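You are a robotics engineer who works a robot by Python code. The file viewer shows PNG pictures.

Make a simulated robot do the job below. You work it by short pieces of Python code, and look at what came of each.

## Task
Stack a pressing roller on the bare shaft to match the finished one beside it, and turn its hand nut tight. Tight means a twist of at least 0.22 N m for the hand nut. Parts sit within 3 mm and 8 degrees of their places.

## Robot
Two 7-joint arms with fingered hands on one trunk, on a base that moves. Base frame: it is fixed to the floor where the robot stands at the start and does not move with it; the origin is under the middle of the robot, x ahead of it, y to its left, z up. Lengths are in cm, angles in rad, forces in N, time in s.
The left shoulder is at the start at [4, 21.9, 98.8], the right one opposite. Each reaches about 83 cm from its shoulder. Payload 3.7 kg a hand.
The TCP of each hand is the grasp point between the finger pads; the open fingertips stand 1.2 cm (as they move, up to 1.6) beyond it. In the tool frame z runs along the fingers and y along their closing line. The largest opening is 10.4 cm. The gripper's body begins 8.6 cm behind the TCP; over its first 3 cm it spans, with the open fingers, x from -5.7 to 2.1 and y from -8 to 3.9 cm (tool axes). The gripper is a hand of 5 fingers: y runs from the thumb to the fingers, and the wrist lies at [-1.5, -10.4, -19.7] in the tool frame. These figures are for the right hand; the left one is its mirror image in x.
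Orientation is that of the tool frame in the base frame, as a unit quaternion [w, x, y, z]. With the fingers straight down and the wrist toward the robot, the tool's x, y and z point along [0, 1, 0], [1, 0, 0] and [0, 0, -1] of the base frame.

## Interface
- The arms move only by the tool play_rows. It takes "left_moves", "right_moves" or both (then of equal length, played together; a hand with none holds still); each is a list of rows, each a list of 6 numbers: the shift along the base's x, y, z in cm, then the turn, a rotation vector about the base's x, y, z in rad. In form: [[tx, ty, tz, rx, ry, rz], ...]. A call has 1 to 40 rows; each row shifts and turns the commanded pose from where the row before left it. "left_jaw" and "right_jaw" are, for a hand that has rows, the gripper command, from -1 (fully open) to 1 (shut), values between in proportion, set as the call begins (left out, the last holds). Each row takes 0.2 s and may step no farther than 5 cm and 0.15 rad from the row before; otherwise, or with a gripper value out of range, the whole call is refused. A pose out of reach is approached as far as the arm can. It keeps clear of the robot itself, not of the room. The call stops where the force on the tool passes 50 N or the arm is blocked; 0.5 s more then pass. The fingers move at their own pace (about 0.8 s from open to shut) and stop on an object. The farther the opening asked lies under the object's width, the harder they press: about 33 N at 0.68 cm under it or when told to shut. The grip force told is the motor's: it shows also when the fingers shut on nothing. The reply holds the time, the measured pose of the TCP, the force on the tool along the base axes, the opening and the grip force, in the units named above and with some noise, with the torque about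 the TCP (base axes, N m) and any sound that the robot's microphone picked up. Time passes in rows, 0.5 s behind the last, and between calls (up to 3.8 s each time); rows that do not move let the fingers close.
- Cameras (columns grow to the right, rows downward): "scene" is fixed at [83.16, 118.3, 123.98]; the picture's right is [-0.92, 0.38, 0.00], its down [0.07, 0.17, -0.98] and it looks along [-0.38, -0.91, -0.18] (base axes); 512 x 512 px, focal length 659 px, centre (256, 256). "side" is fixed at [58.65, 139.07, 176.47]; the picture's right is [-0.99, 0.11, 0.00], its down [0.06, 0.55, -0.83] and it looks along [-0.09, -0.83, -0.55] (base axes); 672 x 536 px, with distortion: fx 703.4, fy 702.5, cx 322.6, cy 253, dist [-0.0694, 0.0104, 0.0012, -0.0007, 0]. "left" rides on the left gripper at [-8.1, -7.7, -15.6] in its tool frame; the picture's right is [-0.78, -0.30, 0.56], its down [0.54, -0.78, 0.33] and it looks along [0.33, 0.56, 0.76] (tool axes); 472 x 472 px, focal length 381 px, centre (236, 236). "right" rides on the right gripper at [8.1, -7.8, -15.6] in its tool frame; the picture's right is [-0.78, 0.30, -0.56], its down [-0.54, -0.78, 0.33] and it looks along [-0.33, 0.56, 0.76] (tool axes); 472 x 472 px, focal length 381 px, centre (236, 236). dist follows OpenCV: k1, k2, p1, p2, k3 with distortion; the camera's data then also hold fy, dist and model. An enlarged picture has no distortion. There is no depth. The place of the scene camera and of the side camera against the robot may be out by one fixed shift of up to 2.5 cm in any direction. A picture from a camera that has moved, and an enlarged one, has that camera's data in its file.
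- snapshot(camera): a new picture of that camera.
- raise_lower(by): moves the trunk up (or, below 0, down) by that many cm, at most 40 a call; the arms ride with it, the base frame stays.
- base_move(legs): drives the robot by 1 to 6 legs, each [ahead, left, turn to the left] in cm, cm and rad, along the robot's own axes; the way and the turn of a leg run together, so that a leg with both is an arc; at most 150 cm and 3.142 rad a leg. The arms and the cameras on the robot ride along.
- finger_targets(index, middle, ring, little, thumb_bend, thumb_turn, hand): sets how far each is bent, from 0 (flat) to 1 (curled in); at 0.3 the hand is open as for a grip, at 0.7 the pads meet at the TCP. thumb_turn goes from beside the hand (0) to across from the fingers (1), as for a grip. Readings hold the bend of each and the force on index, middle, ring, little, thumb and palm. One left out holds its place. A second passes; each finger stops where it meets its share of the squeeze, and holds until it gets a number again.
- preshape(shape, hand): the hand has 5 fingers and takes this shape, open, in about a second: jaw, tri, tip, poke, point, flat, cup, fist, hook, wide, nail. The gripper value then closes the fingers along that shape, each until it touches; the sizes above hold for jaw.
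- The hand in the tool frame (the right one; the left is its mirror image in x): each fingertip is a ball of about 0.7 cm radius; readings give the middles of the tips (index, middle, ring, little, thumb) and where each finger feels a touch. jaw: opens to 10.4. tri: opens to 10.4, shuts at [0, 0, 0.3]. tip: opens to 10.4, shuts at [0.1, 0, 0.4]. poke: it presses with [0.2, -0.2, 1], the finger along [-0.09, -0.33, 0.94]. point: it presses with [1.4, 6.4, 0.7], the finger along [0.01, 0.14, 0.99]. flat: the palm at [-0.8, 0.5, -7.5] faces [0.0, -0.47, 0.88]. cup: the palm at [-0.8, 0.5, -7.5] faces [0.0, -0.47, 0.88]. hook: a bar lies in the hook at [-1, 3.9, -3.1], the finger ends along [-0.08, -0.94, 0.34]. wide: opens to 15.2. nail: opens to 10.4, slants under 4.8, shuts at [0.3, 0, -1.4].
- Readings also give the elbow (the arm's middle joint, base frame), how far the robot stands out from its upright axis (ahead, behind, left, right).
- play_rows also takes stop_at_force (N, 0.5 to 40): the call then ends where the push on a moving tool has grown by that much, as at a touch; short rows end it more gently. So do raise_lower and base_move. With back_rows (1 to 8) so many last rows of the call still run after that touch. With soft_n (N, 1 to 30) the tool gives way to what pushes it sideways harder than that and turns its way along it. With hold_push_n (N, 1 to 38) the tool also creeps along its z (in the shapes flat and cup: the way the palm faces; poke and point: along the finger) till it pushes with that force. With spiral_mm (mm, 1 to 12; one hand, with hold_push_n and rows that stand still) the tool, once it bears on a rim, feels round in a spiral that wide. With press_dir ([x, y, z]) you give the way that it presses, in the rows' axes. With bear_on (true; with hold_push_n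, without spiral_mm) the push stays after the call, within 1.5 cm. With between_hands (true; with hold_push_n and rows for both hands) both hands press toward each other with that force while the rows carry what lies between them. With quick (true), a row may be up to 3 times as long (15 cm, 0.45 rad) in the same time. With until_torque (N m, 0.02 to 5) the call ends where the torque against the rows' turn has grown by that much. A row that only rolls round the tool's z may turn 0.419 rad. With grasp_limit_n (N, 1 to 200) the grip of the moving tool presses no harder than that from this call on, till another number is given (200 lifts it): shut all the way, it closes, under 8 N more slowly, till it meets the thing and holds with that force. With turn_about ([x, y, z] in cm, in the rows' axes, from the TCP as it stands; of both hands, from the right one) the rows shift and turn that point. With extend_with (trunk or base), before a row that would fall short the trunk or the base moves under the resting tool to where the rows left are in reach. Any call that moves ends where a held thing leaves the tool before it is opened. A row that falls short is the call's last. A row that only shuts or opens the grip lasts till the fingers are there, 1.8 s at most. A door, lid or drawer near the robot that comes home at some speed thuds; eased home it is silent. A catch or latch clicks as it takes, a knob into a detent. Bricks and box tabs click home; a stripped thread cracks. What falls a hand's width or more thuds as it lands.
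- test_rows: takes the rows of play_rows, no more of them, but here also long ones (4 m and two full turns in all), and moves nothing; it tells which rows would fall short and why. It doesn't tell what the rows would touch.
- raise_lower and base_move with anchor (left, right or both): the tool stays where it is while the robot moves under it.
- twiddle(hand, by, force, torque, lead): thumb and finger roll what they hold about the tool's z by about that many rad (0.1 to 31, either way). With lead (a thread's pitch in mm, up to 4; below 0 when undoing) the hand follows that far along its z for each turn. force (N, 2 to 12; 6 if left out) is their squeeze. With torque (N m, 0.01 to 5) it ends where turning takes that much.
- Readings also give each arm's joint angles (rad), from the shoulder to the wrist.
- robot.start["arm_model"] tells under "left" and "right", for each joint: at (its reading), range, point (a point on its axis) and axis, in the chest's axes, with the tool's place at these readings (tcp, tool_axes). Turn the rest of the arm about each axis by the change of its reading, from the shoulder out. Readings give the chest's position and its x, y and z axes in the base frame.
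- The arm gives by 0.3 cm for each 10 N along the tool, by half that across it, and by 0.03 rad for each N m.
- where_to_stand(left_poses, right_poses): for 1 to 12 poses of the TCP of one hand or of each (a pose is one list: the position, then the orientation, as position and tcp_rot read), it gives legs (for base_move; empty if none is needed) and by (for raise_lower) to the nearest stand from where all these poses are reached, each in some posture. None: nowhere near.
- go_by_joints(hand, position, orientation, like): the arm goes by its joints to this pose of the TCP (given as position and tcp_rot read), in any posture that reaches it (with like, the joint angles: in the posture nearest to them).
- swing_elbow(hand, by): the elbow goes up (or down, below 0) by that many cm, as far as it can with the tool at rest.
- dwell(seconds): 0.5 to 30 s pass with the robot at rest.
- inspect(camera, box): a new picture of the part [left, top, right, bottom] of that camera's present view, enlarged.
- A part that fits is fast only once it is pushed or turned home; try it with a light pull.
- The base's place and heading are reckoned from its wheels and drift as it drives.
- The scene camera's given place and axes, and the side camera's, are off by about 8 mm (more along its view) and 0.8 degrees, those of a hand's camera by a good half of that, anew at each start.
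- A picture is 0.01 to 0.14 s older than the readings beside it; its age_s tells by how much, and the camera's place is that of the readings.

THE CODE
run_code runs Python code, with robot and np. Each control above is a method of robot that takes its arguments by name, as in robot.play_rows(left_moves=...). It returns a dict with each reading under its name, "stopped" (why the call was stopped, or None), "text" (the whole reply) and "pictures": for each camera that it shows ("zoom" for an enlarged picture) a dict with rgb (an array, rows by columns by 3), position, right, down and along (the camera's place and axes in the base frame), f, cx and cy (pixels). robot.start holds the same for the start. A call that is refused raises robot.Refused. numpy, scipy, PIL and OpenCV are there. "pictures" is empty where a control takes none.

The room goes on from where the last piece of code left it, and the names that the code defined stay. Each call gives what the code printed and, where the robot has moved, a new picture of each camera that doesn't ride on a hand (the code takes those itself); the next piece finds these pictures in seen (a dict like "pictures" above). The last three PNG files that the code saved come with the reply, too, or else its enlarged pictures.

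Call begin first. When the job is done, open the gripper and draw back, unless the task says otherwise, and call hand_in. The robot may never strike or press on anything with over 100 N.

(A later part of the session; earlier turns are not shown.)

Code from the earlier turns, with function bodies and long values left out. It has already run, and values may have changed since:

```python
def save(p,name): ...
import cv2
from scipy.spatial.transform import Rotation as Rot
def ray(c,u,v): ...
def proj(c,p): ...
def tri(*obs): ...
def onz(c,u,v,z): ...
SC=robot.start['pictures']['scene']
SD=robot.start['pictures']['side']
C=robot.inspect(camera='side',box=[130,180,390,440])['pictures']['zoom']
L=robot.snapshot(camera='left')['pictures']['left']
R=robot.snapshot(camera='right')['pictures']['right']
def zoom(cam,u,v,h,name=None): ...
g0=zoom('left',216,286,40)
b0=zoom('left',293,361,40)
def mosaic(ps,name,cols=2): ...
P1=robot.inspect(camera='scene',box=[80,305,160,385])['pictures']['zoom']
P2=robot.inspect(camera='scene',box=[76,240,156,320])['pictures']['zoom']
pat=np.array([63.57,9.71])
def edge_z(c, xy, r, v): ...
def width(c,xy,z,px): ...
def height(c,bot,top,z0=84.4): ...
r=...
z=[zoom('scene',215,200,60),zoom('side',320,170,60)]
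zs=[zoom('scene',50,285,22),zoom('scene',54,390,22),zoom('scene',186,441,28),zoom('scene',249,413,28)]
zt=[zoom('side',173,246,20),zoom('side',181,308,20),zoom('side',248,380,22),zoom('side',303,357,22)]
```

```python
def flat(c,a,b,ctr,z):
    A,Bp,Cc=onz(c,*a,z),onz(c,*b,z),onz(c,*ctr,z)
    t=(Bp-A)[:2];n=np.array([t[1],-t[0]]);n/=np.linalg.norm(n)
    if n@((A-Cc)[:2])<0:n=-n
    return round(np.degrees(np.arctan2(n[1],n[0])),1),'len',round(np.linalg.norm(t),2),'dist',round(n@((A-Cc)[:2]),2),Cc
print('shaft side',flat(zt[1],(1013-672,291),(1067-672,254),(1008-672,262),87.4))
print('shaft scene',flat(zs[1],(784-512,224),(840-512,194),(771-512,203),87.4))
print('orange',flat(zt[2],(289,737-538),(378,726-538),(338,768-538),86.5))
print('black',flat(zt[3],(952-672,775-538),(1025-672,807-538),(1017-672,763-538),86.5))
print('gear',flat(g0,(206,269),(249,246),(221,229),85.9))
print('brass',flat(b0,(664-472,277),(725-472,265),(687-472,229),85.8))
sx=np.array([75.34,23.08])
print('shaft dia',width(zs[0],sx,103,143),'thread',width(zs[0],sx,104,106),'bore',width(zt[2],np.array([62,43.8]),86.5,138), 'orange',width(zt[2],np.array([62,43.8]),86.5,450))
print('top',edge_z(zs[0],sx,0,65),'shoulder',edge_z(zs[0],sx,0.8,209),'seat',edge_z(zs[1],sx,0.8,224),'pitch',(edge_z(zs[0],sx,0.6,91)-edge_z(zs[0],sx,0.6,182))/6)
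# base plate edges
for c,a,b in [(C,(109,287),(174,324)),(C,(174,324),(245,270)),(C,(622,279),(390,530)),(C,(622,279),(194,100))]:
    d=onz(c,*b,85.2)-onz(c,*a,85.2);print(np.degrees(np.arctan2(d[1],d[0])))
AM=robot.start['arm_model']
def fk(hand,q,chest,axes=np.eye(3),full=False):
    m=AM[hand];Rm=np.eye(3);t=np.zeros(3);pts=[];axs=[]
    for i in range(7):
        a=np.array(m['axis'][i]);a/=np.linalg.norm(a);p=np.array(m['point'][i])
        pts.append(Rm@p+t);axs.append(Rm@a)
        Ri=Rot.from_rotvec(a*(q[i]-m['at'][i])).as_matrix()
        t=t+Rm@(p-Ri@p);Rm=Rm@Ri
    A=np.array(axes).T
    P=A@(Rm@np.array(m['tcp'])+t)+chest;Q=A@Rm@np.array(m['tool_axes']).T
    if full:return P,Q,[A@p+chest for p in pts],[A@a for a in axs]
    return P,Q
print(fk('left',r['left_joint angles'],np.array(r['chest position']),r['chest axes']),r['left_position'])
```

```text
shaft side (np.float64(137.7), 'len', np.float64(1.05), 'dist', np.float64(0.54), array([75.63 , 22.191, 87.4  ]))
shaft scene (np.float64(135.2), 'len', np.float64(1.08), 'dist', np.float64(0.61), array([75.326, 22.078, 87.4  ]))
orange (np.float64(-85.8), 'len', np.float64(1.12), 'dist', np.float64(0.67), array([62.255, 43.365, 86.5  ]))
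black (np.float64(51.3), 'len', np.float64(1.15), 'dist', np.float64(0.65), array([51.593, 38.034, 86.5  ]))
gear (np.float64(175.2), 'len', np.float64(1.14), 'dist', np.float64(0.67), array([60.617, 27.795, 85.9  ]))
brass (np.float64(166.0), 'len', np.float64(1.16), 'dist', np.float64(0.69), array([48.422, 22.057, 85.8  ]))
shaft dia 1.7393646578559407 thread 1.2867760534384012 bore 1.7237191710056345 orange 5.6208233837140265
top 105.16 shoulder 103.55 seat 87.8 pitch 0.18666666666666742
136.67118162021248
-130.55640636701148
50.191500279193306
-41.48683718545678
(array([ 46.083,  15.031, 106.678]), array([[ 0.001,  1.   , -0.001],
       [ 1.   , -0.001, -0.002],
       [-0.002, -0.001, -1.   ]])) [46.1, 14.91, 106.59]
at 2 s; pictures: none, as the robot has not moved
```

```python
from scipy.optimize import least_squares
R0=np.array([[0,1,0],[1,0,0],[0,0,-1.]])
def Rz(d):return Rot.from_euler('z',d,degrees=True).as_matrix()
def ori(hand,psi,th,pit=0):
    # yaw psi of the closing line; the hand's body leans by th to its little-finger side; pit leans the body toward the thumb
    s=-1 if hand=='left' else 1
    return Rz(psi)@Rot.from_euler('x',s*th,degrees=True).as_matrix()@Rot.from_euler('y',-pit,degrees=True).as_matrix()@R0
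print(ori('left',0,30)@np.array([0,0,-1]),ori('left',0,0,20)@np.array([0,0,-1]))
def ik(hand,P,Q,chest,axes,q0,marg=0.08,it=60):
    lo,hi=np.array(AM[hand]['range']).T;lo=lo+marg;hi=hi-marg
    q=np.clip(np.array(q0,float),lo,hi)
    for k in range(it):
        p,Rm,pts,axs=fk(hand,q,chest,axes,True)
        e=np.r_[(P-p)/20,Rot.from_matrix(Q@Rm.T).as_rotvec()]
        if np.linalg.norm(e)<2e-3:return q,True,pts
        J=np.array([np.r_[np.cross(a,p-o)/20,a] for a,o in zip(axs,pts)]).T
        for _ in range(3):
            dq=J.T@np.linalg.solve(J@J.T+1e-3*np.eye(6),e)
            blk=((q<=lo+1e-6)&(dq<0))|((q>=hi-1e-6)&(dq>0))
            if not blk.any():break
            J[:,blk]=0
        dq*=min(1,0.4/max(abs(dq).max(),1e-9));q=np.clip(q+dq,lo,hi)
    return q,False,pts
parts={'shaftTop':(75.3,24,107),'shaftBot':(75.3,24,88),'gear':(60.8,25,85),'brass':(49,20,85),'short':(39.5,27,85),'black':(51.4,39.5,85),'orange':(62,45,85),'nut':(68.4,34.5,85),'med':(76.9,36,85),'long':(66,54,87),'bearing':(71.5,-2.3,85)}
def scan(b,h,th=28,names=parts):
    ax=Rz(b[2]).T;ch=np.array([b[0],b[1],98.7+h])
    for n in names:
        s={}
        for seq in (range(0,181,15),range(0,-181,-15)):
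            q=AM['left']['at']
            for psi in seq:
                q2,ok,pts=ik('left',np.array(parts[n]),ori('left',psi,th),ch,ax,q,it=40)
                s[psi]=ok;q=q2
        print('%9s'%n,''.join(('|' if k==0 else '')+('#' if s[k] else '.') for k in sorted(s)))
for b,h in [((15,-10,0),15),((15,-10,20),15),((22,60,-43),15)]:
    print(b,h);scan(b,h)
print('feeder corner',tri((SC,262,258),(SD,392,150)),tri((SC,166,307),(SD,310,187)))
for nm,uv in [('feeder leg',(329,288)),('machine foot a',(480,345)),('machine foot b',(672,424)),('base front',(385,470)),('base right',(556,480)),('base near',(470,531))]:
    print(nm,onz(SD,*uv,0))
```

```text
[0.    0.5   0.866] [-0.342  0.     0.94 ]
(15, -10, 0) 15
 shaftTop ..........##|##########...
 shaftBot ..........##|#########.#..
     gear ############|#######......
    brass ############|##...........
    short ############|##...........
    black ############|#####........
   orange ...........#|##########...
      nut ..........##|#########....
      med ............|##########...
     long ............|.#...........
  bearing ........####|#######......
(15, -10, 20) 15
 shaftTop ............|#########....
 shaftBot ............|#########....
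     gear .........###|########.....
    brass ############|########.....
    short ############|###..........
    black ##.......###|#########....
   orange ............|###########..
      nut ............|##########...
      med ............|..######.....
     long ............|...######....
  bearing ..........##|######.......
(22, 60, -43) 15
 shaftTop ......######|#####........
 shaftBot ......######|#####........
     gear ....########|###..........
    brass ...#########|##...........
    short ############|.............
    black ######.###..|.............
   orange ###########.|.#...........
      nut ...#########|###..........
      med .....#######|####.........
     long ###########.|.............
  bearing ............|.............
feeder corner (array([ 20.409, -31.964,  93.892]), [1.53, 1.53]) (array([ 43.112, -37.787,  81.452]), [0.54, 0.54])
feeder leg [ 30.673 -99.59    0.   ]
machine foot a [-22.474 -56.963   0.   ]
machine foot b [-75.93   -9.941   0.   ]
base front [24.106 -2.477  0.   ]
base right [-27.773   7.478   0.   ]
base near [ 3.673 21.93   0.   ]
at 2 s; pictures: none, as the robot has not moved
```

```python
print(onz(R,100,455,0),onz(R,222,440,80),onz(R,222,440,88))
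print('bench far corner by right cam',onz(R,167,124,84.3))
print('bench leg by left cam',onz(L,395,470,0),onz(L,395,470,40))
f1=zoom('scene',200,290,90,'a.png');f2=zoom('side',320,170,130,'b.png')
save(robot.snapshot(camera='right')['pictures']['right'],'c.png')
```

```text
[ 36.334 -48.608   0.   ] [ 42.258 -37.17   80.   ] [ 41.188 -32.239  88.   ]
bench far corner by right cam [ 76.126 -10.567  84.3  ]
bench leg by left cam [33.83  41.161  0.   ] [35.324 29.922 40.   ]
at 2 s; pictures: a.png, b.png, c.png
```

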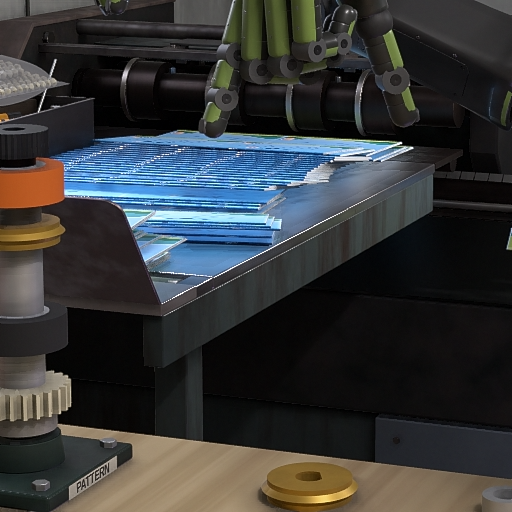

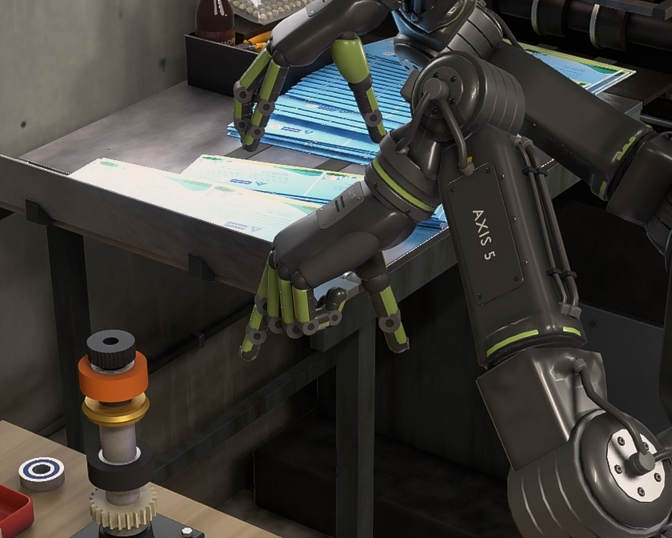

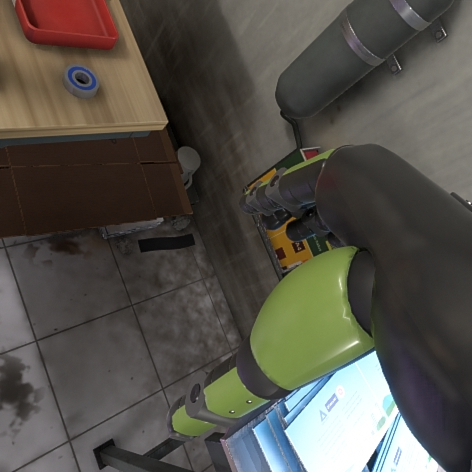

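```python
def brief(r,h='left'):
    print('t',r['time'],'stop',r['stopped'],'| pos',r[h+'_position'],'F',r[h+'_ft_force'],'T',r[h+'_ft_torque'],'gap',r[h+'_finger_gap'],'grip',r[h+'_gripper_force'])
r=robot.raise_lower(by=14);brief(r)
r=robot.base_move(legs=[[14,-4,0]]);print(r['text'])
save(robot.snapshot(camera='left')['pictures']['left'],'a.png')
save(robot.snapshot(camera='right')['pictures']['right'],'b.png')
```

```text
t 4.1 stop None | pos [46.3, 14.87, 120.56] F [-1.2, 0.8, 0.1] T [0.02, -0.02, -0.01] gap 10.17 grip 0.1
time: 6.1
left_position: [60.44, 10.9, 120.63]
left_tcp_rot: [0.0, 0.708, 0.706, -0.001]
left_ft_force: [-0.3, -1.0, 0.3]
left_ft_torque: [-0.01, -0.01, -0.01]
left_finger_gap: 10.17
left_gripper_force: 0.0
left_shape: tip
left_bend: [0.31, 0.93, 0.95, 0.96, 0.3, 0.97]
left_finger forces: [0.1, 0.0, 0.1, 0.1, 0.0, 0.0]
left_fingertips: [[0.1, 5.73, 0.28], [0.87, -0.36, -4.76], [2.58, -0.72, -5.45], [3.61, -0.79, -6.07], [0.0, -6.0, 0.19]]
left_joint angles: [1.845, 0.579, -0.944, 1.742, 1.311, -2.016, 1.007]
left_elbow: [44.18, 33.86, 121.3]
right_position: [57.93, -20.82, 124.7]
right_tcp_rot: [-0.002, 0.707, 0.707, -0.001]
right_ft_force: [-0.3, 0.3, -0.2]
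right_ft_torque: [-0.02, -0.01, -0.01]
right_finger_gap: 10.38
right_gripper_force: 0.0
right_shape: jaw
right_bend: [0.3, 0.3, 0.3, 0.3, 0.3, 0.97]
right_finger forces: [0.1, 0.0, 0.0, 0.0, 0.0, 0.1]
right_fingertips: [[0.51, 5.88, 0.29], [-1.05, 5.99, 0.52], [-2.8, 5.9, 0.04], [-4.31, 5.76, -1.92], [-0.02, -5.85, 0.19]]
right_joint angles: [2.018, 0.637, -1.021, 1.698, -1.686, 2.014, -2.15]
right_elbow: [41.53, -43.25, 124.88]
trunk travel left (down, up): [-36.3, 10.8]
robot x, y, heading: [13.85, -3.84, -0.001]
stands out: [52.8, 36.6, 45.6, 47.2]
chest position: [14.49, -3.99, 112.49]
chest axes: [[1.0, -0.0003, -0.0025], [0.0003, 1.0, 0.0002], [0.0025, -0.0003, 1.0]]
at 6 s; pictures: scene, side, a.png, b.png
```

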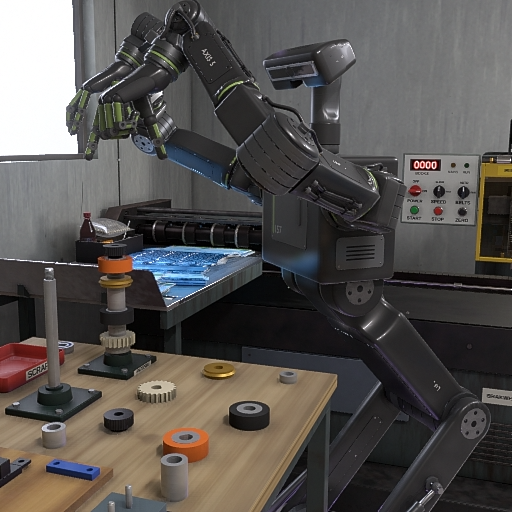

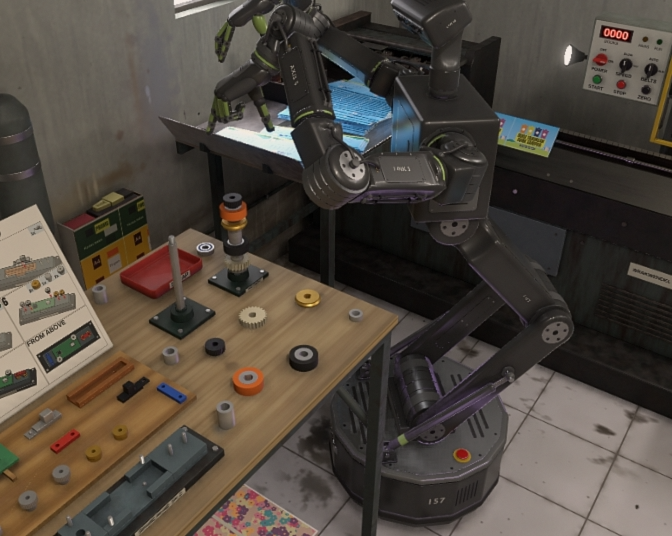

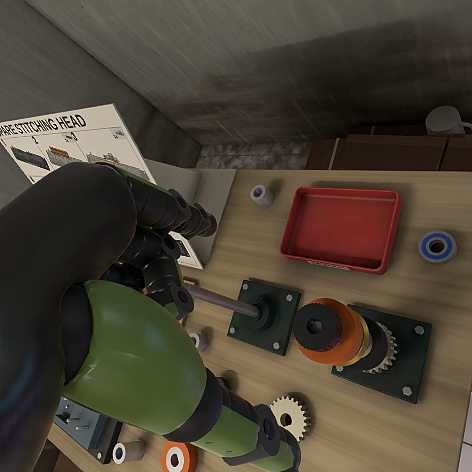

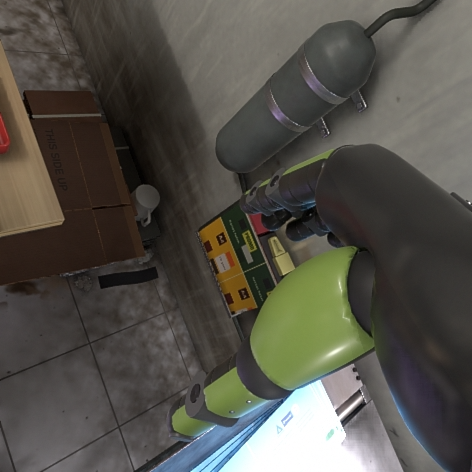

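```python
def q2R(q):return Rot.from_quat([q[1],q[2],q[3],q[0]]).as_matrix()
def R2q(Rm):
    q=Rot.from_matrix(Rm).as_quat();return [float(q[3]),float(q[0]),float(q[1]),float(q[2])]
r=robot.snapshot(camera='left');print(r.keys());print(r['text'])
last=robot.dwell(seconds=0.5)
def pose(h,r=None):
    r=r or last
    return np.array(r[h+'_position'],float),q2R(r[h+'_tcp_rot'])
def rows_to(h,P,Q=None,step=3.0,rstep=0.09,start=None):
    p,Rm=start or pose(h)
    d=np.asarray(P,float)-p
    w=np.zeros(3) if Q is None else Rot.from_matrix(Q@Rm.T).as_rotvec()
    n=int(max(1,np.ceil(np.linalg.norm(d)/step),np.ceil(np.linalg.norm(w)/rstep)))
    return [list(map(float,np.r_[d/n,w/n]))]*n
def play(h,rows,jaw=None,show=True,**kw):
    global last
    for i in range(0,len(rows),40):
        a={h+'_moves':rows[i:i+40]}
        if jaw is not None:a[h+'_jaw']=float(jaw)
        last=robot.play_rows(**a,**kw)
        if last['stopped']:break
    if show:brief(last,h)
    return last
def goto(h,P,Q=None,step=3.0,rstep=0.09,**kw):
    return play(h,rows_to(h,P,Q,step,rstep),**kw)
def test(h,wps):
    st=pose(h);rows=[]
    for P,Q in wps:
        rows+=rows_to(h,P,Q,step=10,rstep=0.3,start=st);st=(np.array(P,float),Q if Q is not None else st[1])
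    print(robot.test_rows(**{h+'_moves':rows})['text'])
test('left',[((60,30,116),ori('left',0,28)),((60,40,102),ori('left',0,28))])
goto('left',(60,30,116),ori('left',0,28));print(last['text'])
v=robot.snapshot(camera='left')['pictures']['left'];save(v,'a.png');print({k:x for k,x in v.items() if k!='rgb'})
```

```text
dict_keys(['stopped', 'text', 'taken', 'pictures'])
taken
every row is in reach
left fingertips at the last pose, as now bent (base frame): [[65.5, 39.8, 101.8], [59.4, 43.0, 105.8], [59.1, 44.8, 105.7], [59.0, 46.0, 105.7], [53.8, 39.9, 101.9]]
t 9.1 stop None | pos [59.76, 30.09, 115.96] F [0.4, -0.1, 0.4] T [0.01, 0.0, -0.02] gap 10.17 grip 0.0
time: 9.1
left_position: [59.76, 30.09, 115.96]
left_tcp_rot: [0.171, 0.687, 0.685, -0.173]
left_ft_force: [0.4, -0.1, 0.4]
left_ft_torque: [0.01, 0.0, -0.02]
left_finger_gap: 10.17
left_gripper_force: 0.0
left_shape: tip
left_bend: [0.31, 0.93, 0.95, 0.96, 0.3, 0.97]
left_finger forces: [0.0, 0.1, 0.1, 0.1, 0.1, 0.0]
left_fingertips: [[0.1, 5.73, 0.28], [0.87, -0.36, -4.76], [2.58, -0.72, -5.45], [3.61, -0.79, -6.07], [0.0, -6.0, 0.19]]
left_joint angles: [1.559, 1.3, -0.857, 1.695, 1.766, -1.485, 0.623]
left_elbow: [28.18, 48.09, 114.04]
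right_position: [57.86, -20.64, 124.77]
right_tcp_rot: [-0.001, 0.707, 0.707, -0.001]
right_ft_force: [0.5, -0.5, 0.0]
right_ft_torque: [0.02, 0.01, -0.01]
right_finger_gap: 10.38
right_gripper_force: 0.1
right_shape: jaw
right_bend: [0.3, 0.3, 0.3, 0.3, 0.3, 0.97]
right_finger forces: [0.0, 0.0, 0.1, 0.0, 0.0, 0.0]
right_fingertips: [[0.51, 5.88, 0.29], [-1.05, 5.99, 0.52], [-2.8, 5.9, 0.04], [-4.31, 5.76, -1.92], [-0.02, -5.85, 0.19]]
right_joint angles: [2.016, 0.639, -1.023, 1.698, -1.688, 2.011, -2.152]
right_elbow: [41.53, -43.25, 124.88]
left joints allow a turn about the tool's z of: [1.745, -2.094]
trunk travel left (down, up): [-36.3, 10.8]
robot x, y, heading: [13.84, -3.84, -0.001]
stands out: [52.2, 36.6, 58.9, 47.1]
chest position: [14.34, -3.74, 112.62]
chest axes: [[1.0, -0.0002, -0.0015], [0.0002, 1.0, -0.0011], [0.0015, 0.0011, 1.0]]
{'position': array([ 52.09,  30.28, 133.62]), 'right': array([-0.299, -0.946, -0.123]), 'down': array([-0.777,  0.317, -0.544]), 'along': array([ 0.553, -0.067, -0.83 ]), 'f': 381.4, 'cx': 236.0, 'cy': 236.0, 'age_s': 0.049}
at 9 s; pictures: scene, side, a.png
```

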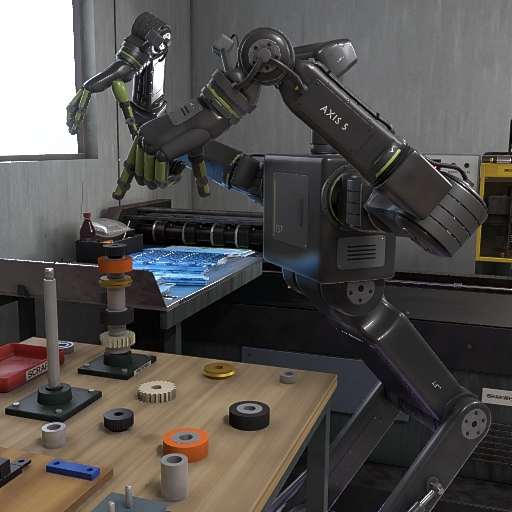

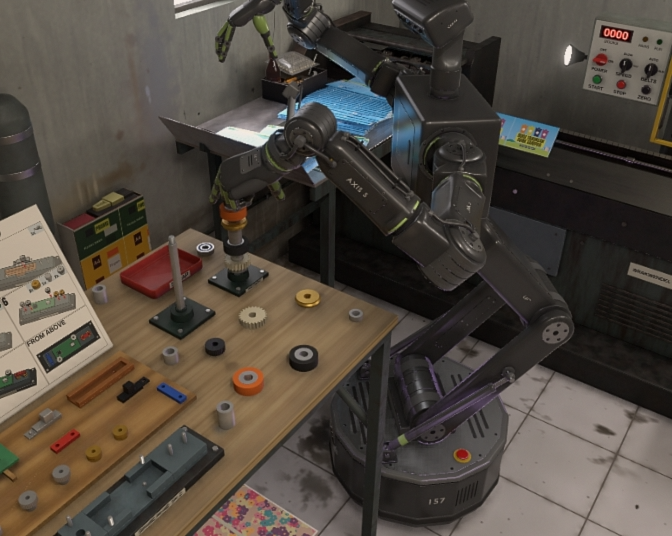

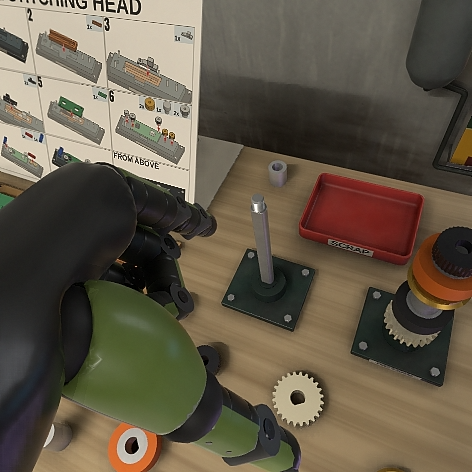

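```python
feat={'shaft':(75.3,26,105.2),'gear':(60.8,27.3,85.9),'brass':(49,22,85.7),'short':(39.5,29,85.6),'black':(51.4,41.5,86.4),'orange':(62,46.8,86.4),'nut':(68.4,36.4,86.5),'med':(76.9,38,86.7),'long':(66,56,88.6),'bearing':(71.5,-0.3,85.6),'pat':(63.6,12.7,105.6),'far':(92.7,17,87.6)}
handpoly={'left':np.array([(0,205),(60,165),(100,160),(150,178),(200,200),(220,222),(210,240),(180,240),(198,300),(185,320),(215,375),(275,408),(305,450),(300,472),(215,462),(150,432),(100,425),(62,395),(45,472),(0,472)],np.float32)}
handpoly['right']=handpoly['left']*[-1,1]+[472,0];handpoly['right']=handpoly['right'].astype(np.float32)
def visible(h,uv,m=4):
    return 20<uv[0]<452 and 20<uv[1]<452 and cv2.pointPolygonTest(handpoly[h],(float(uv[0]),float(uv[1])),True)<-m
views=[]
def capture(h,names=None):
    global last
    last=robot.dwell(seconds=0.5)
    full=robot.snapshot(camera=h)['pictures'][h];V={'h':h,'full':full,'pose':pose(h),'z':{},'r':last}
    for n in names or feat:
        p=np.array(feat[n]);dep=(p-full['position'])@full['along']
        if dep<5:continue
        uv=proj(full,p)
        if visible(h,uv):V['z'][n]=zoom(h,uv[0],uv[1],max(40,int(381*4.2/dep)))
    views.append(V);return V
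capture('left')
for P,psi,th in [((68,36,114),-25,28),((66,32,114),35,28),((64,52,108),5,25),((50,42,106),-30,12),((48,38,106),25,35),((70,42,112),-10,5)]:
    goto('left',P,ori('left',psi,th))
    if last['stopped']:break
    V=capture('left');print(list(V['z']))
mosaic([V['full'] for V in views],'a.png',cols=4)
```

```text
t 11.1 stop None | pos [68.07, 35.95, 114.13] F [0.2, -0.2, 0.1] T [0.01, 0.03, -0.02] gap 10.17 grip 0.1
['shaft', 'gear', 'bearing', 'far']
t 14.4 stop None | pos [65.83, 31.87, 114.07] F [0.5, 0.4, 0.8] T [0.0, -0.03, -0.01] gap 10.17 grip 0.0
['shaft', 'nut', 'med', 'far']
t 17.8 stop None | pos [64.08, 51.82, 108.09] F [0.3, -0.1, 0.6] T [0.02, -0.03, -0.03] gap 10.17 grip 0.0
['orange', 'nut', 'med', 'long']
t 20.5 stop None | pos [49.97, 42.03, 105.99] F [0.2, 0.4, 0.3] T [-0.02, 0.01, 0.0] gap 10.17 grip 0.1
['shaft', 'gear', 'brass', 'black', 'orange', 'nut', 'bearing', 'far']
t 24.3 stop None | pos [48.07, 38.03, 106.05] F [-0.6, -0.7, 1.2] T [-0.01, 0.0, -0.03] gap 10.17 grip 0.1
['shaft', 'gear', 'brass', 'nut', 'med', 'far']
t 27.3 stop None | pos [70.09, 42.19, 111.9] F [-0.6, -0.1, 0.3] T [0.01, -0.01, 0.01] gap 10.17 grip 0.1
['shaft', 'nut', 'med', 'far']
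at 28 s; pictures: scene, side, a.png
```

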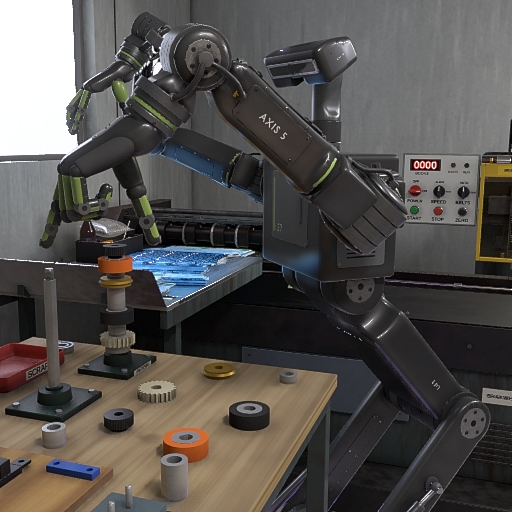

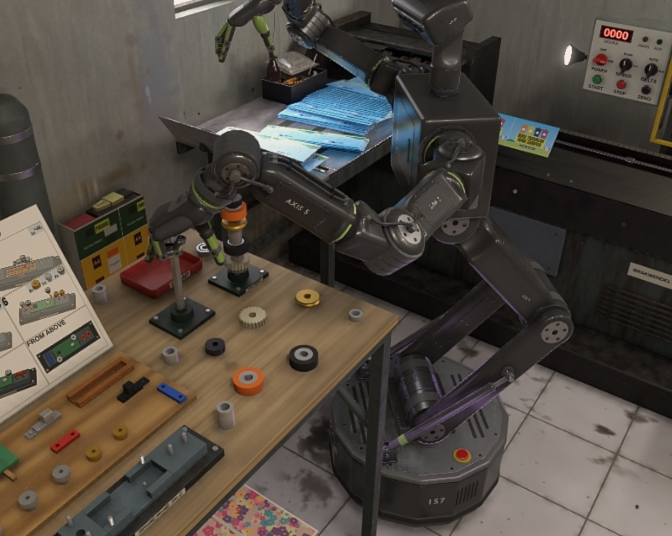

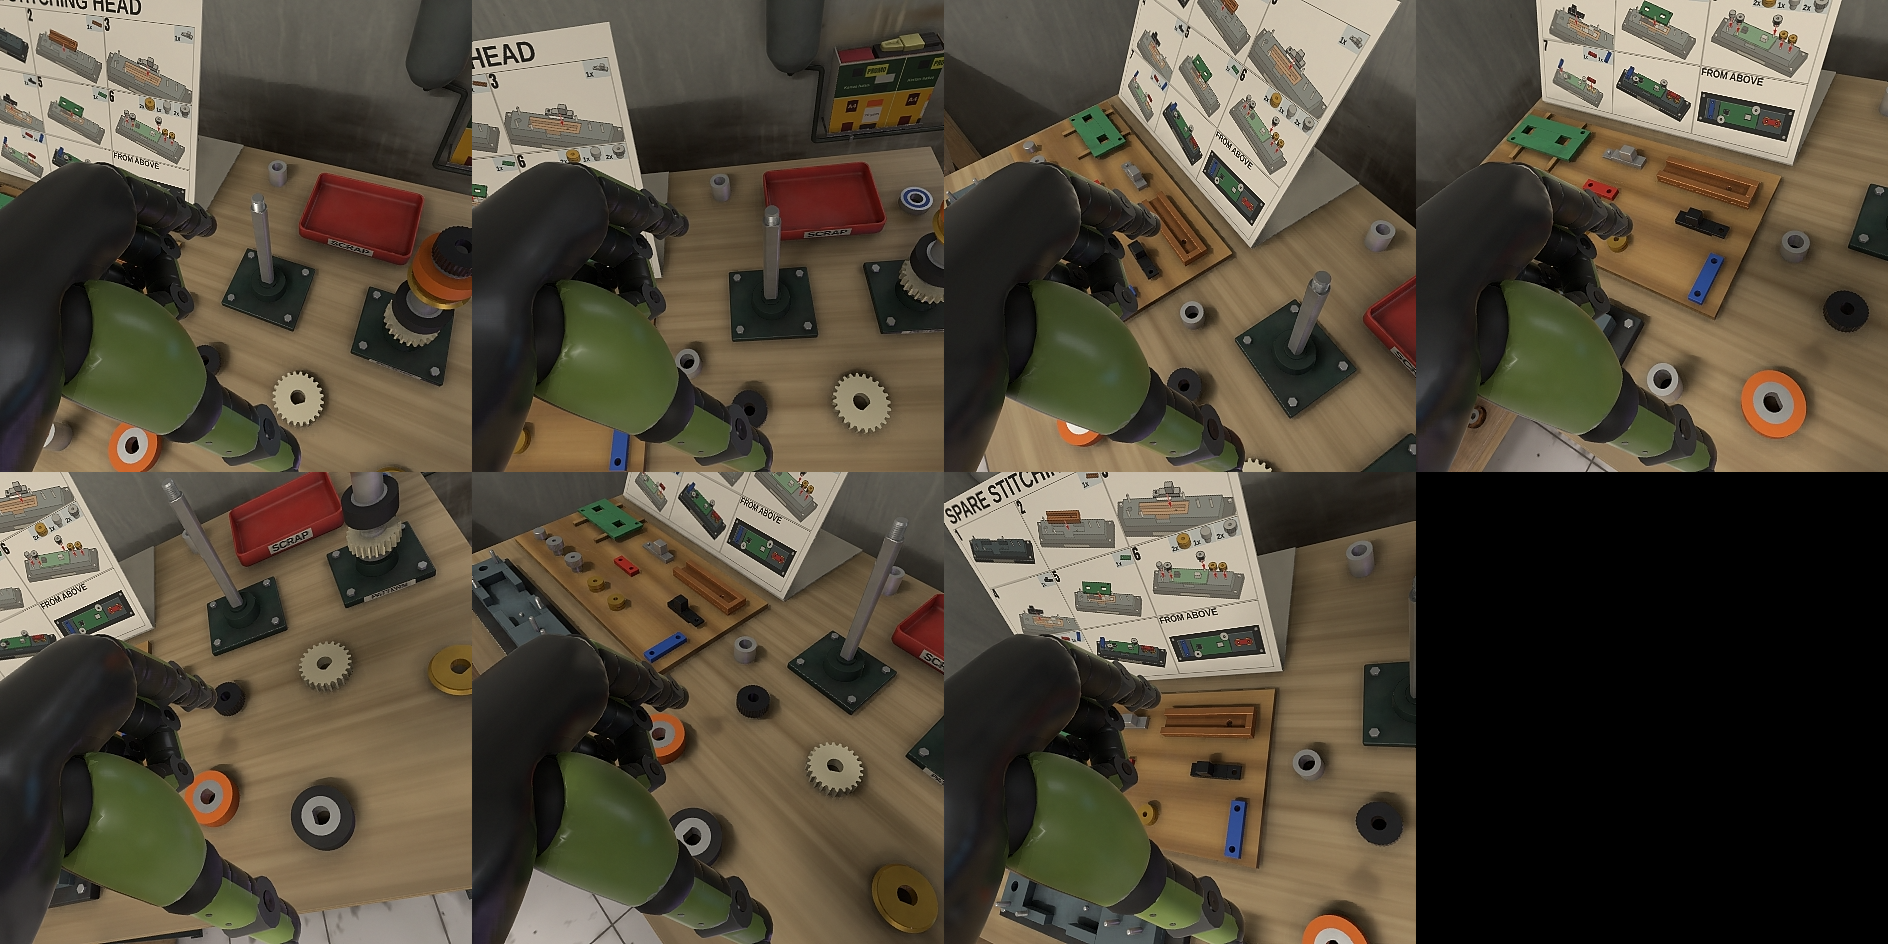

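```python
def camR(c):
    M=np.array([c['right'],c['down'],c['along']],float).T
    U,_,Vt=np.linalg.svd(M);return U@Vt
HE={'left':np.zeros(6),'right':np.zeros(6)}
def cal(c,h,he=None):
    he=HE[h] if he is None else he
    M=camR(c);M2=M@Rot.from_rotvec(he[3:]).as_matrix()
    d=dict(c);d['position']=np.array(c['position'])+M@he[:3];d['right'],d['down'],d['along']=M2.T
    return d
sift=cv2.SIFT_create(contrastThreshold=0.015)
def kps(V):
    g=cv2.cvtColor(np.asarray(V['full']['rgb']).astype(np.uint8),cv2.COLOR_RGB2GRAY)
    m=np.full(g.shape,255,np.uint8);cv2.fillPoly(m,[handpoly[V['h']].astype(np.int32)],0);m=cv2.erode(m,np.ones((13,13)))
    k,d=sift.detectAndCompute(g,m);V['k']=np.array([x.pt for x in k])+0.25;V['d']=d
def dirs(c,uv):
    d=np.c_[(uv[:,0]-c['cx'])/c['f'],(uv[:,1]-c['cy'])/c['f'],np.ones(len(uv))]@np.array([c['right'],c['down'],c['along']])
    return d/np.linalg.norm(d,axis=1)[:,None]
def epi(ca,cb,a,b):
    da,db=dirs(ca,a),dirs(cb,b);t=np.array(cb['position'])-ca['position']
    na=np.cross(t,da);nb=np.cross(t,db)
    return 381*np.sum(na*db,1)/np.sqrt(np.sum(na**2,1)+np.sum(nb**2,1))
def pairs_of(Vs):
    out=[];bf=cv2.BFMatcher()
    for V in Vs:kps(V)
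    for i in range(len(Vs)):
        for j in range(i+1,len(Vs)):
            ms=[m for m,n in bf.knnMatch(Vs[i]['d'],Vs[j]['d'],k=2) if m.distance<0.72*n.distance]
            if not ms:continue
            a=Vs[i]['k'][[m.queryIdx for m in ms]];b=Vs[j]['k'][[m.trainIdx for m in ms]]
            ok=abs(epi(Vs[i]['full'],Vs[j]['full'],a,b))<9
            if ok.sum()>4:out.append((i,j,a[ok],b[ok]))
    return out
prs=pairs_of(views);print([(i,j,len(a)) for i,j,a,b in prs])
def res(x):
    cs=[cal(V['full'],'left',x) for V in views]
    return np.concatenate([epi(cs[i],cs[j],a,b) for i,j,a,b in prs])
print('before',np.median(abs(res(np.zeros(6)))))
s=least_squares(res,np.zeros(6),loss='cauchy',f_scale=0.5);print(s.x,np.degrees(s.x[3:]),np.median(abs(s.fun)))
print([(i,j,round(np.median(epi(cal(views[i]['full'],'left',s.x),cal(views[j]['full'],'left',s.x),a,b)),2)) for i,j,a,b in prs])
HE['left']=s.x
mosaic([V['z']['shaft'] for V in views if 'shaft' in V['z']],'a.png',cols=3)
```

```text
[(0, 1, 60), (0, 2, 81), (0, 3, 29), (0, 4, 46), (0, 5, 21), (0, 6, 66), (1, 2, 25), (1, 3, 5), (1, 4, 14), (1, 5, 6), (1, 6, 26), (2, 3, 32), (2, 4, 45), (2, 5, 37), (2, 6, 79), (3, 4, 48), (3, 5, 64), (3, 6, 63), (4, 5, 59), (4, 6, 47), (5, 6, 27)]
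before 0.9619609728227727
[ 0.073 -0.23   0.709  0.     0.003  0.005] [0.013 0.155 0.31 ] 0.31835109165619424
[(0, 1, np.float64(0.37)), (0, 2, np.float64(0.07)), (0, 3, np.float64(0.19)), (0, 4, np.float64(-0.02)), (0, 5, np.float64(0.12)), (0, 6, np.float64(0.18)), (1, 2, np.float64(0.05)), (1, 3, np.float64(0.11)), (1, 4, np.float64(0.38)), (1, 5, np.float64(1.72)), (1, 6, np.float64(-0.06)), (2, 3, np.float64(0.15)), (2, 4, np.float64(-0.02)), (2, 5, np.float64(0.56)), (2, 6, np.float64(0.19)), (3, 4, np.float64(-0.28)), (3, 5, np.float64(-0.91)), (3, 6, np.float64(0.15)), (4, 5, np.float64(-0.87)), (4, 6, np.float64(0.01)), (5, 6, np.float64(-0.05))]
at 28 s; pictures: a.png
```

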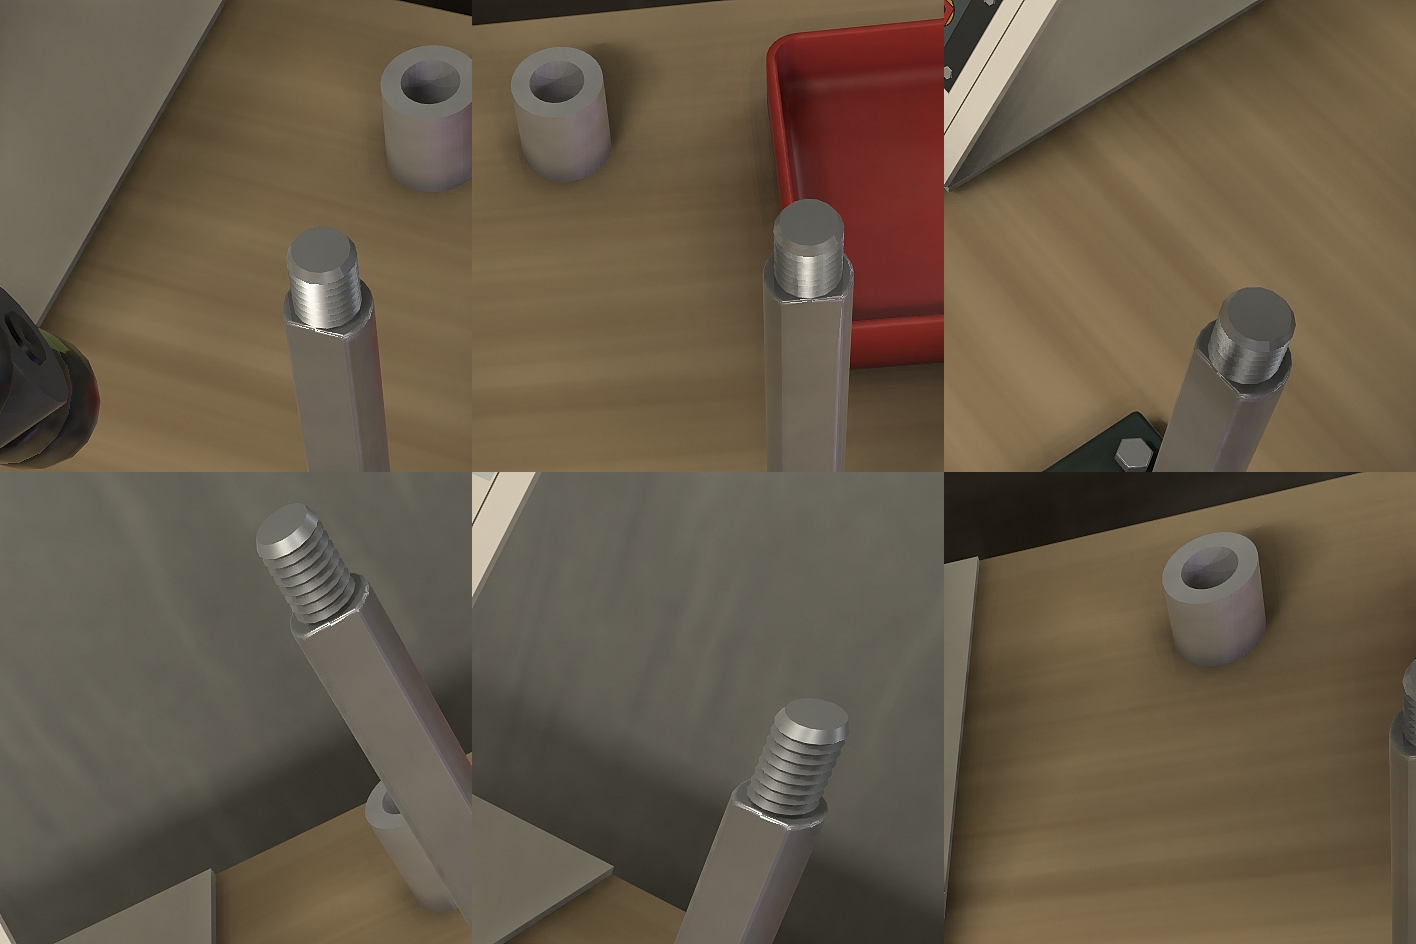

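```python
obs={'shaft':[(0,322,249),(1,809-472,221),(2,1256-944,314),(4,284,523-472),(5,812-472,714-472)]}
print(tri(*[(cal(views[i]['z']['shaft'],'left'),u,v) for i,u,v in obs['shaft']]))
print(tri(*[(views[i]['z']['shaft'],u,v) for i,u,v in obs['shaft']]))
print([[i for i,V in enumerate(views) if n in V['z']] for n in ('gear','med','nut','orange')])
mosaic([V['z']['gear'] for V in views if 'gear' in V['z']]+[V['z']['med'] for V in views if 'med' in V['z']],'a.png',cols=4)
mosaic([V['z']['nut'] for V in views if 'nut' in V['z']]+[V['z']['orange'] for V in views if 'orange' in V['z']],'b.png',cols=4)
```

```text
(array([ 74.005,  24.707, 105.8  ]), [0.08, 0.03, 0.08, 0.08, 0.12])
(array([ 73.721,  24.894, 106.125]), [0.03, 0.14, 0.27, 0.28, 0.12])
[[0, 1, 4, 5], [2, 3, 5, 6], [2, 3, 4, 5, 6], [0, 3, 4]]
at 28 s; pictures: a.png, b.png
```

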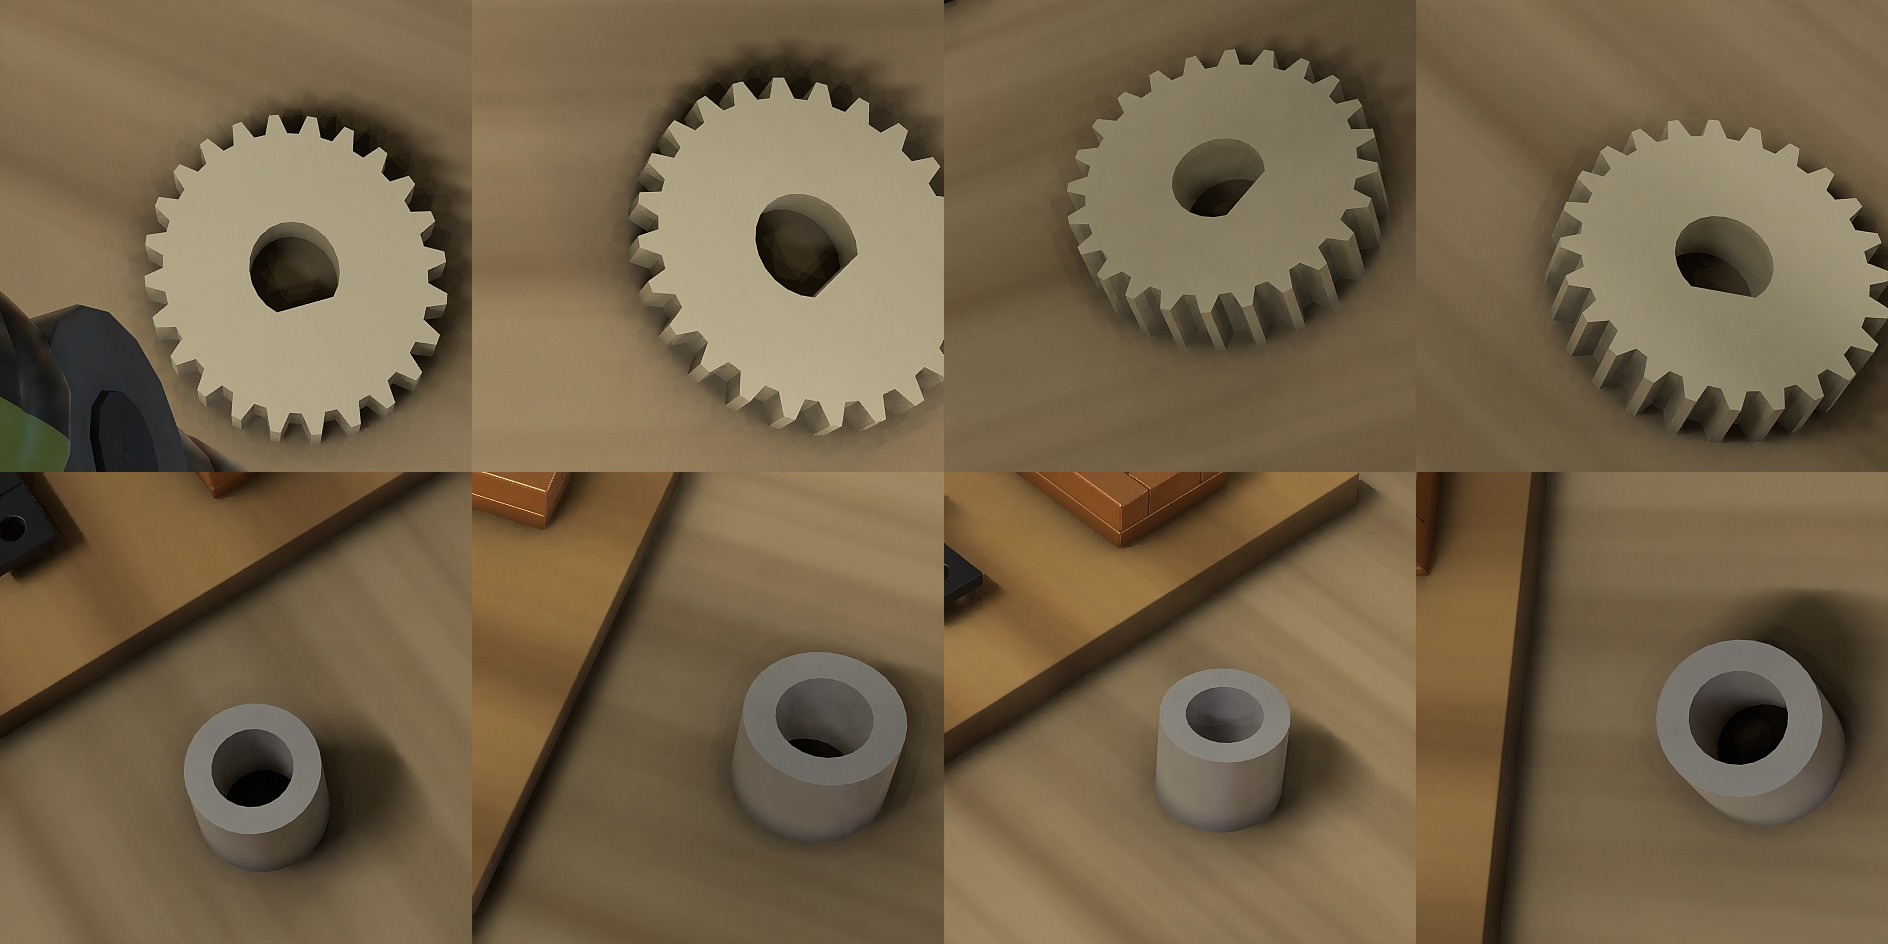

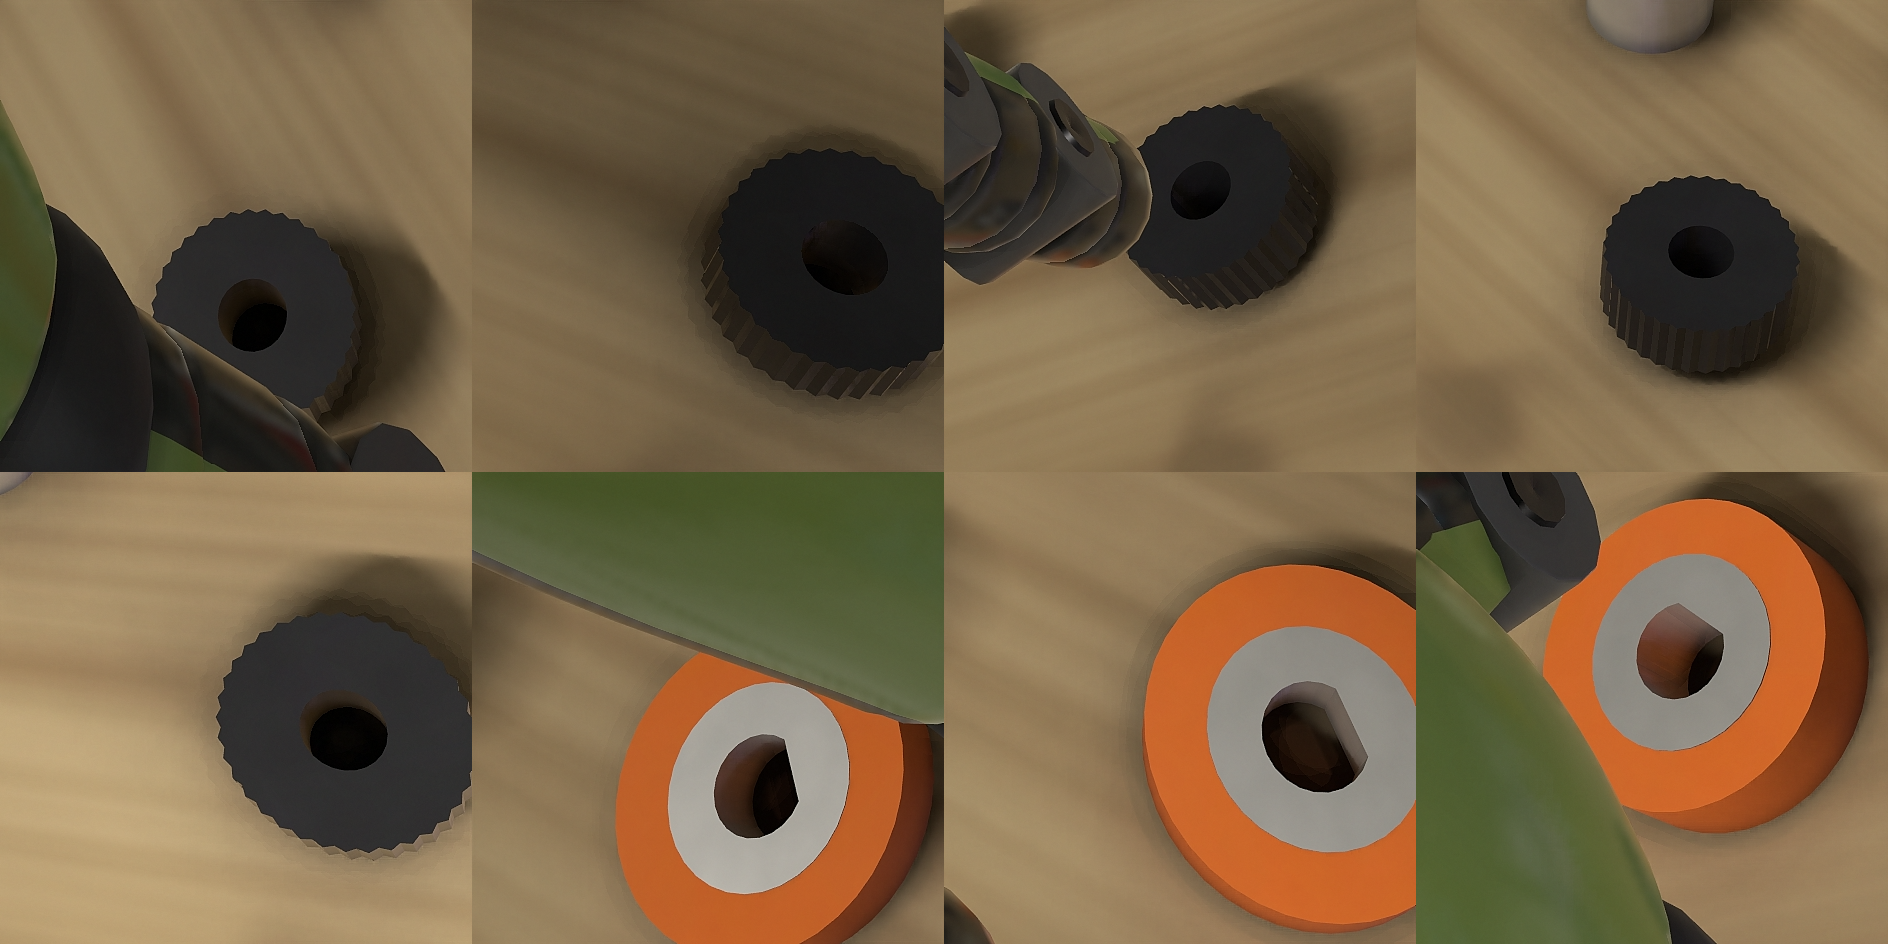

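```python
def tile(u,v):return u%472,v%472
O={'shaft':('shaft',[(0,322,249),(1,809,221),(2,1256,314),(4,284,523),(5,812,714)]),
'gA':('gear',[(0,277,312),(1,814,297),(4,1227,214),(5,1690,286)]),
'gB':('gear',[(0,333,297),(1,857,254),(4,1264,171),(5,1756,297)]),
'gC':('gear',[(0,294.5,269),(1,807,246),(4,1218,177.5),(5,1724,259)]),
'med':('med',[(2,252.5,768),(3,824.5,718),(5,1225,715),(6,1738.5,718)]),
'nut':('nut',[(2,252.5,315),(3,845,257.5),(4,1200.5,190),(5,1701,251.5),(6,344.5,730.5)]),
'oA':('orange',[(0,785,739),(3,1336,688),(4,1679,603)]),
'oB':('orange',[(0,798,801),(3,1367,757),(4,1723,634)]),
'oC':('orange',[(0,759,786),(3,1316,737),(4,1681.5,651)])}
names=list(O)
def camv(x,i,c):
    d=cal(c,'left',x[:6]);e=x[6+6*i:12+6*i];Rr=Rot.from_rotvec(e[3:]).as_matrix();t=views[i]['pose'][0]
    d['position']=t+Rr@(d['position']-t)+e[:3]
    for k in('right','down','along'):d[k]=Rr@d[k]
    return d
nv=len(views)
def res(x):
    cs=[camv(x,i,V['full']) for i,V in enumerate(views)]
    e=np.concatenate([epi(cs[i],cs[j],a,b) for i,j,a,b in prs]);e=e/0.4;e=np.sign(e)*np.sqrt(np.log1p(e*e))*0.6
    out=[e]
    for k,n in enumerate(names):
        P=x[6+6*nv+3*k:9+6*nv+3*k]
        for i,u,v in O[n][1]:
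            out.append((proj(camv(x,i,views[i]['z'][O[n][0]]),P)-tile(u,v))/1.2)
    out.append((x[6:6+6*nv].reshape(-1,6)/[.04,.04,.04,.002,.002,.002]).ravel())
    out.append(x[:6]/[.5,.5,.5,.01,.01,.01])
    return np.concatenate(out)
x0=np.r_[HE['left'],np.zeros(6*nv),np.concatenate([tri(*[(cal(views[i]['z'][O[n][0]],'left'),*tile(u,v)) for i,u,v in O[n][1]])[0] for n in names])]
s=least_squares(res,x0);x=s.x
cov=np.linalg.inv(s.jac.T@s.jac);sd=np.sqrt(np.diag(cov))
print(x[:6],sd[:6]);print(x[6:6+6*nv].reshape(-1,6))
PT={n:x[6+6*nv+3*k:9+6*nv+3*k] for k,n in enumerate(names)}
for k,n in enumerate(names):print(n,PT[n],sd[6+6*nv+3*k:9+6*nv+3*k])
HE['left']=x[:6].copy()
for a,b in(('gA','gB'),('oA','oB')):
    d=PT[b]-PT[a];print(np.linalg.norm(d),np.degrees(np.arctan2(d[1],d[0]))-90)
```

```text
[ 0.164 -0.143  0.63   0.002  0.002  0.004] [0.067 0.081 0.141 0.002 0.002 0.002]
[[-0.034  0.008 -0.025  0.001  0.    -0.   ]
 [-0.005 -0.012  0.004 -0.    -0.001 -0.   ]
 [-0.003 -0.026 -0.    -0.001  0.001  0.001]
 [ 0.014  0.063 -0.005  0.001  0.001  0.   ]
 [ 0.03  -0.033 -0.048 -0.002  0.001 -0.   ]
 [ 0.017 -0.008  0.06   0.    -0.002 -0.   ]
 [-0.019  0.008  0.014  0.    -0.    -0.   ]]
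shaft [ 73.907  24.677 105.877] [0.067 0.054 0.144]
gA [59.287 27.041 87.683] [0.081 0.064 0.159]
gB [59.199 25.966 87.694] [0.081 0.065 0.16 ]
gC [59.857 26.459 87.718] [0.081 0.064 0.159]
med [75.352 36.759 88.477] [0.081 0.061 0.156]
nut [67.176 35.282 88.278] [0.075 0.059 0.15 ]
oA [61.735 44.387 88.25 ] [0.074 0.059 0.157]
oB [60.649 44.314 88.269] [0.074 0.059 0.158]
oC [61.121 44.976 88.248] [0.074 0.059 0.158]
1.078426308015067 -184.7100424353195
1.087755134725802 -266.1237799941091
at 28 s; pictures: none, as the robot has not moved
```

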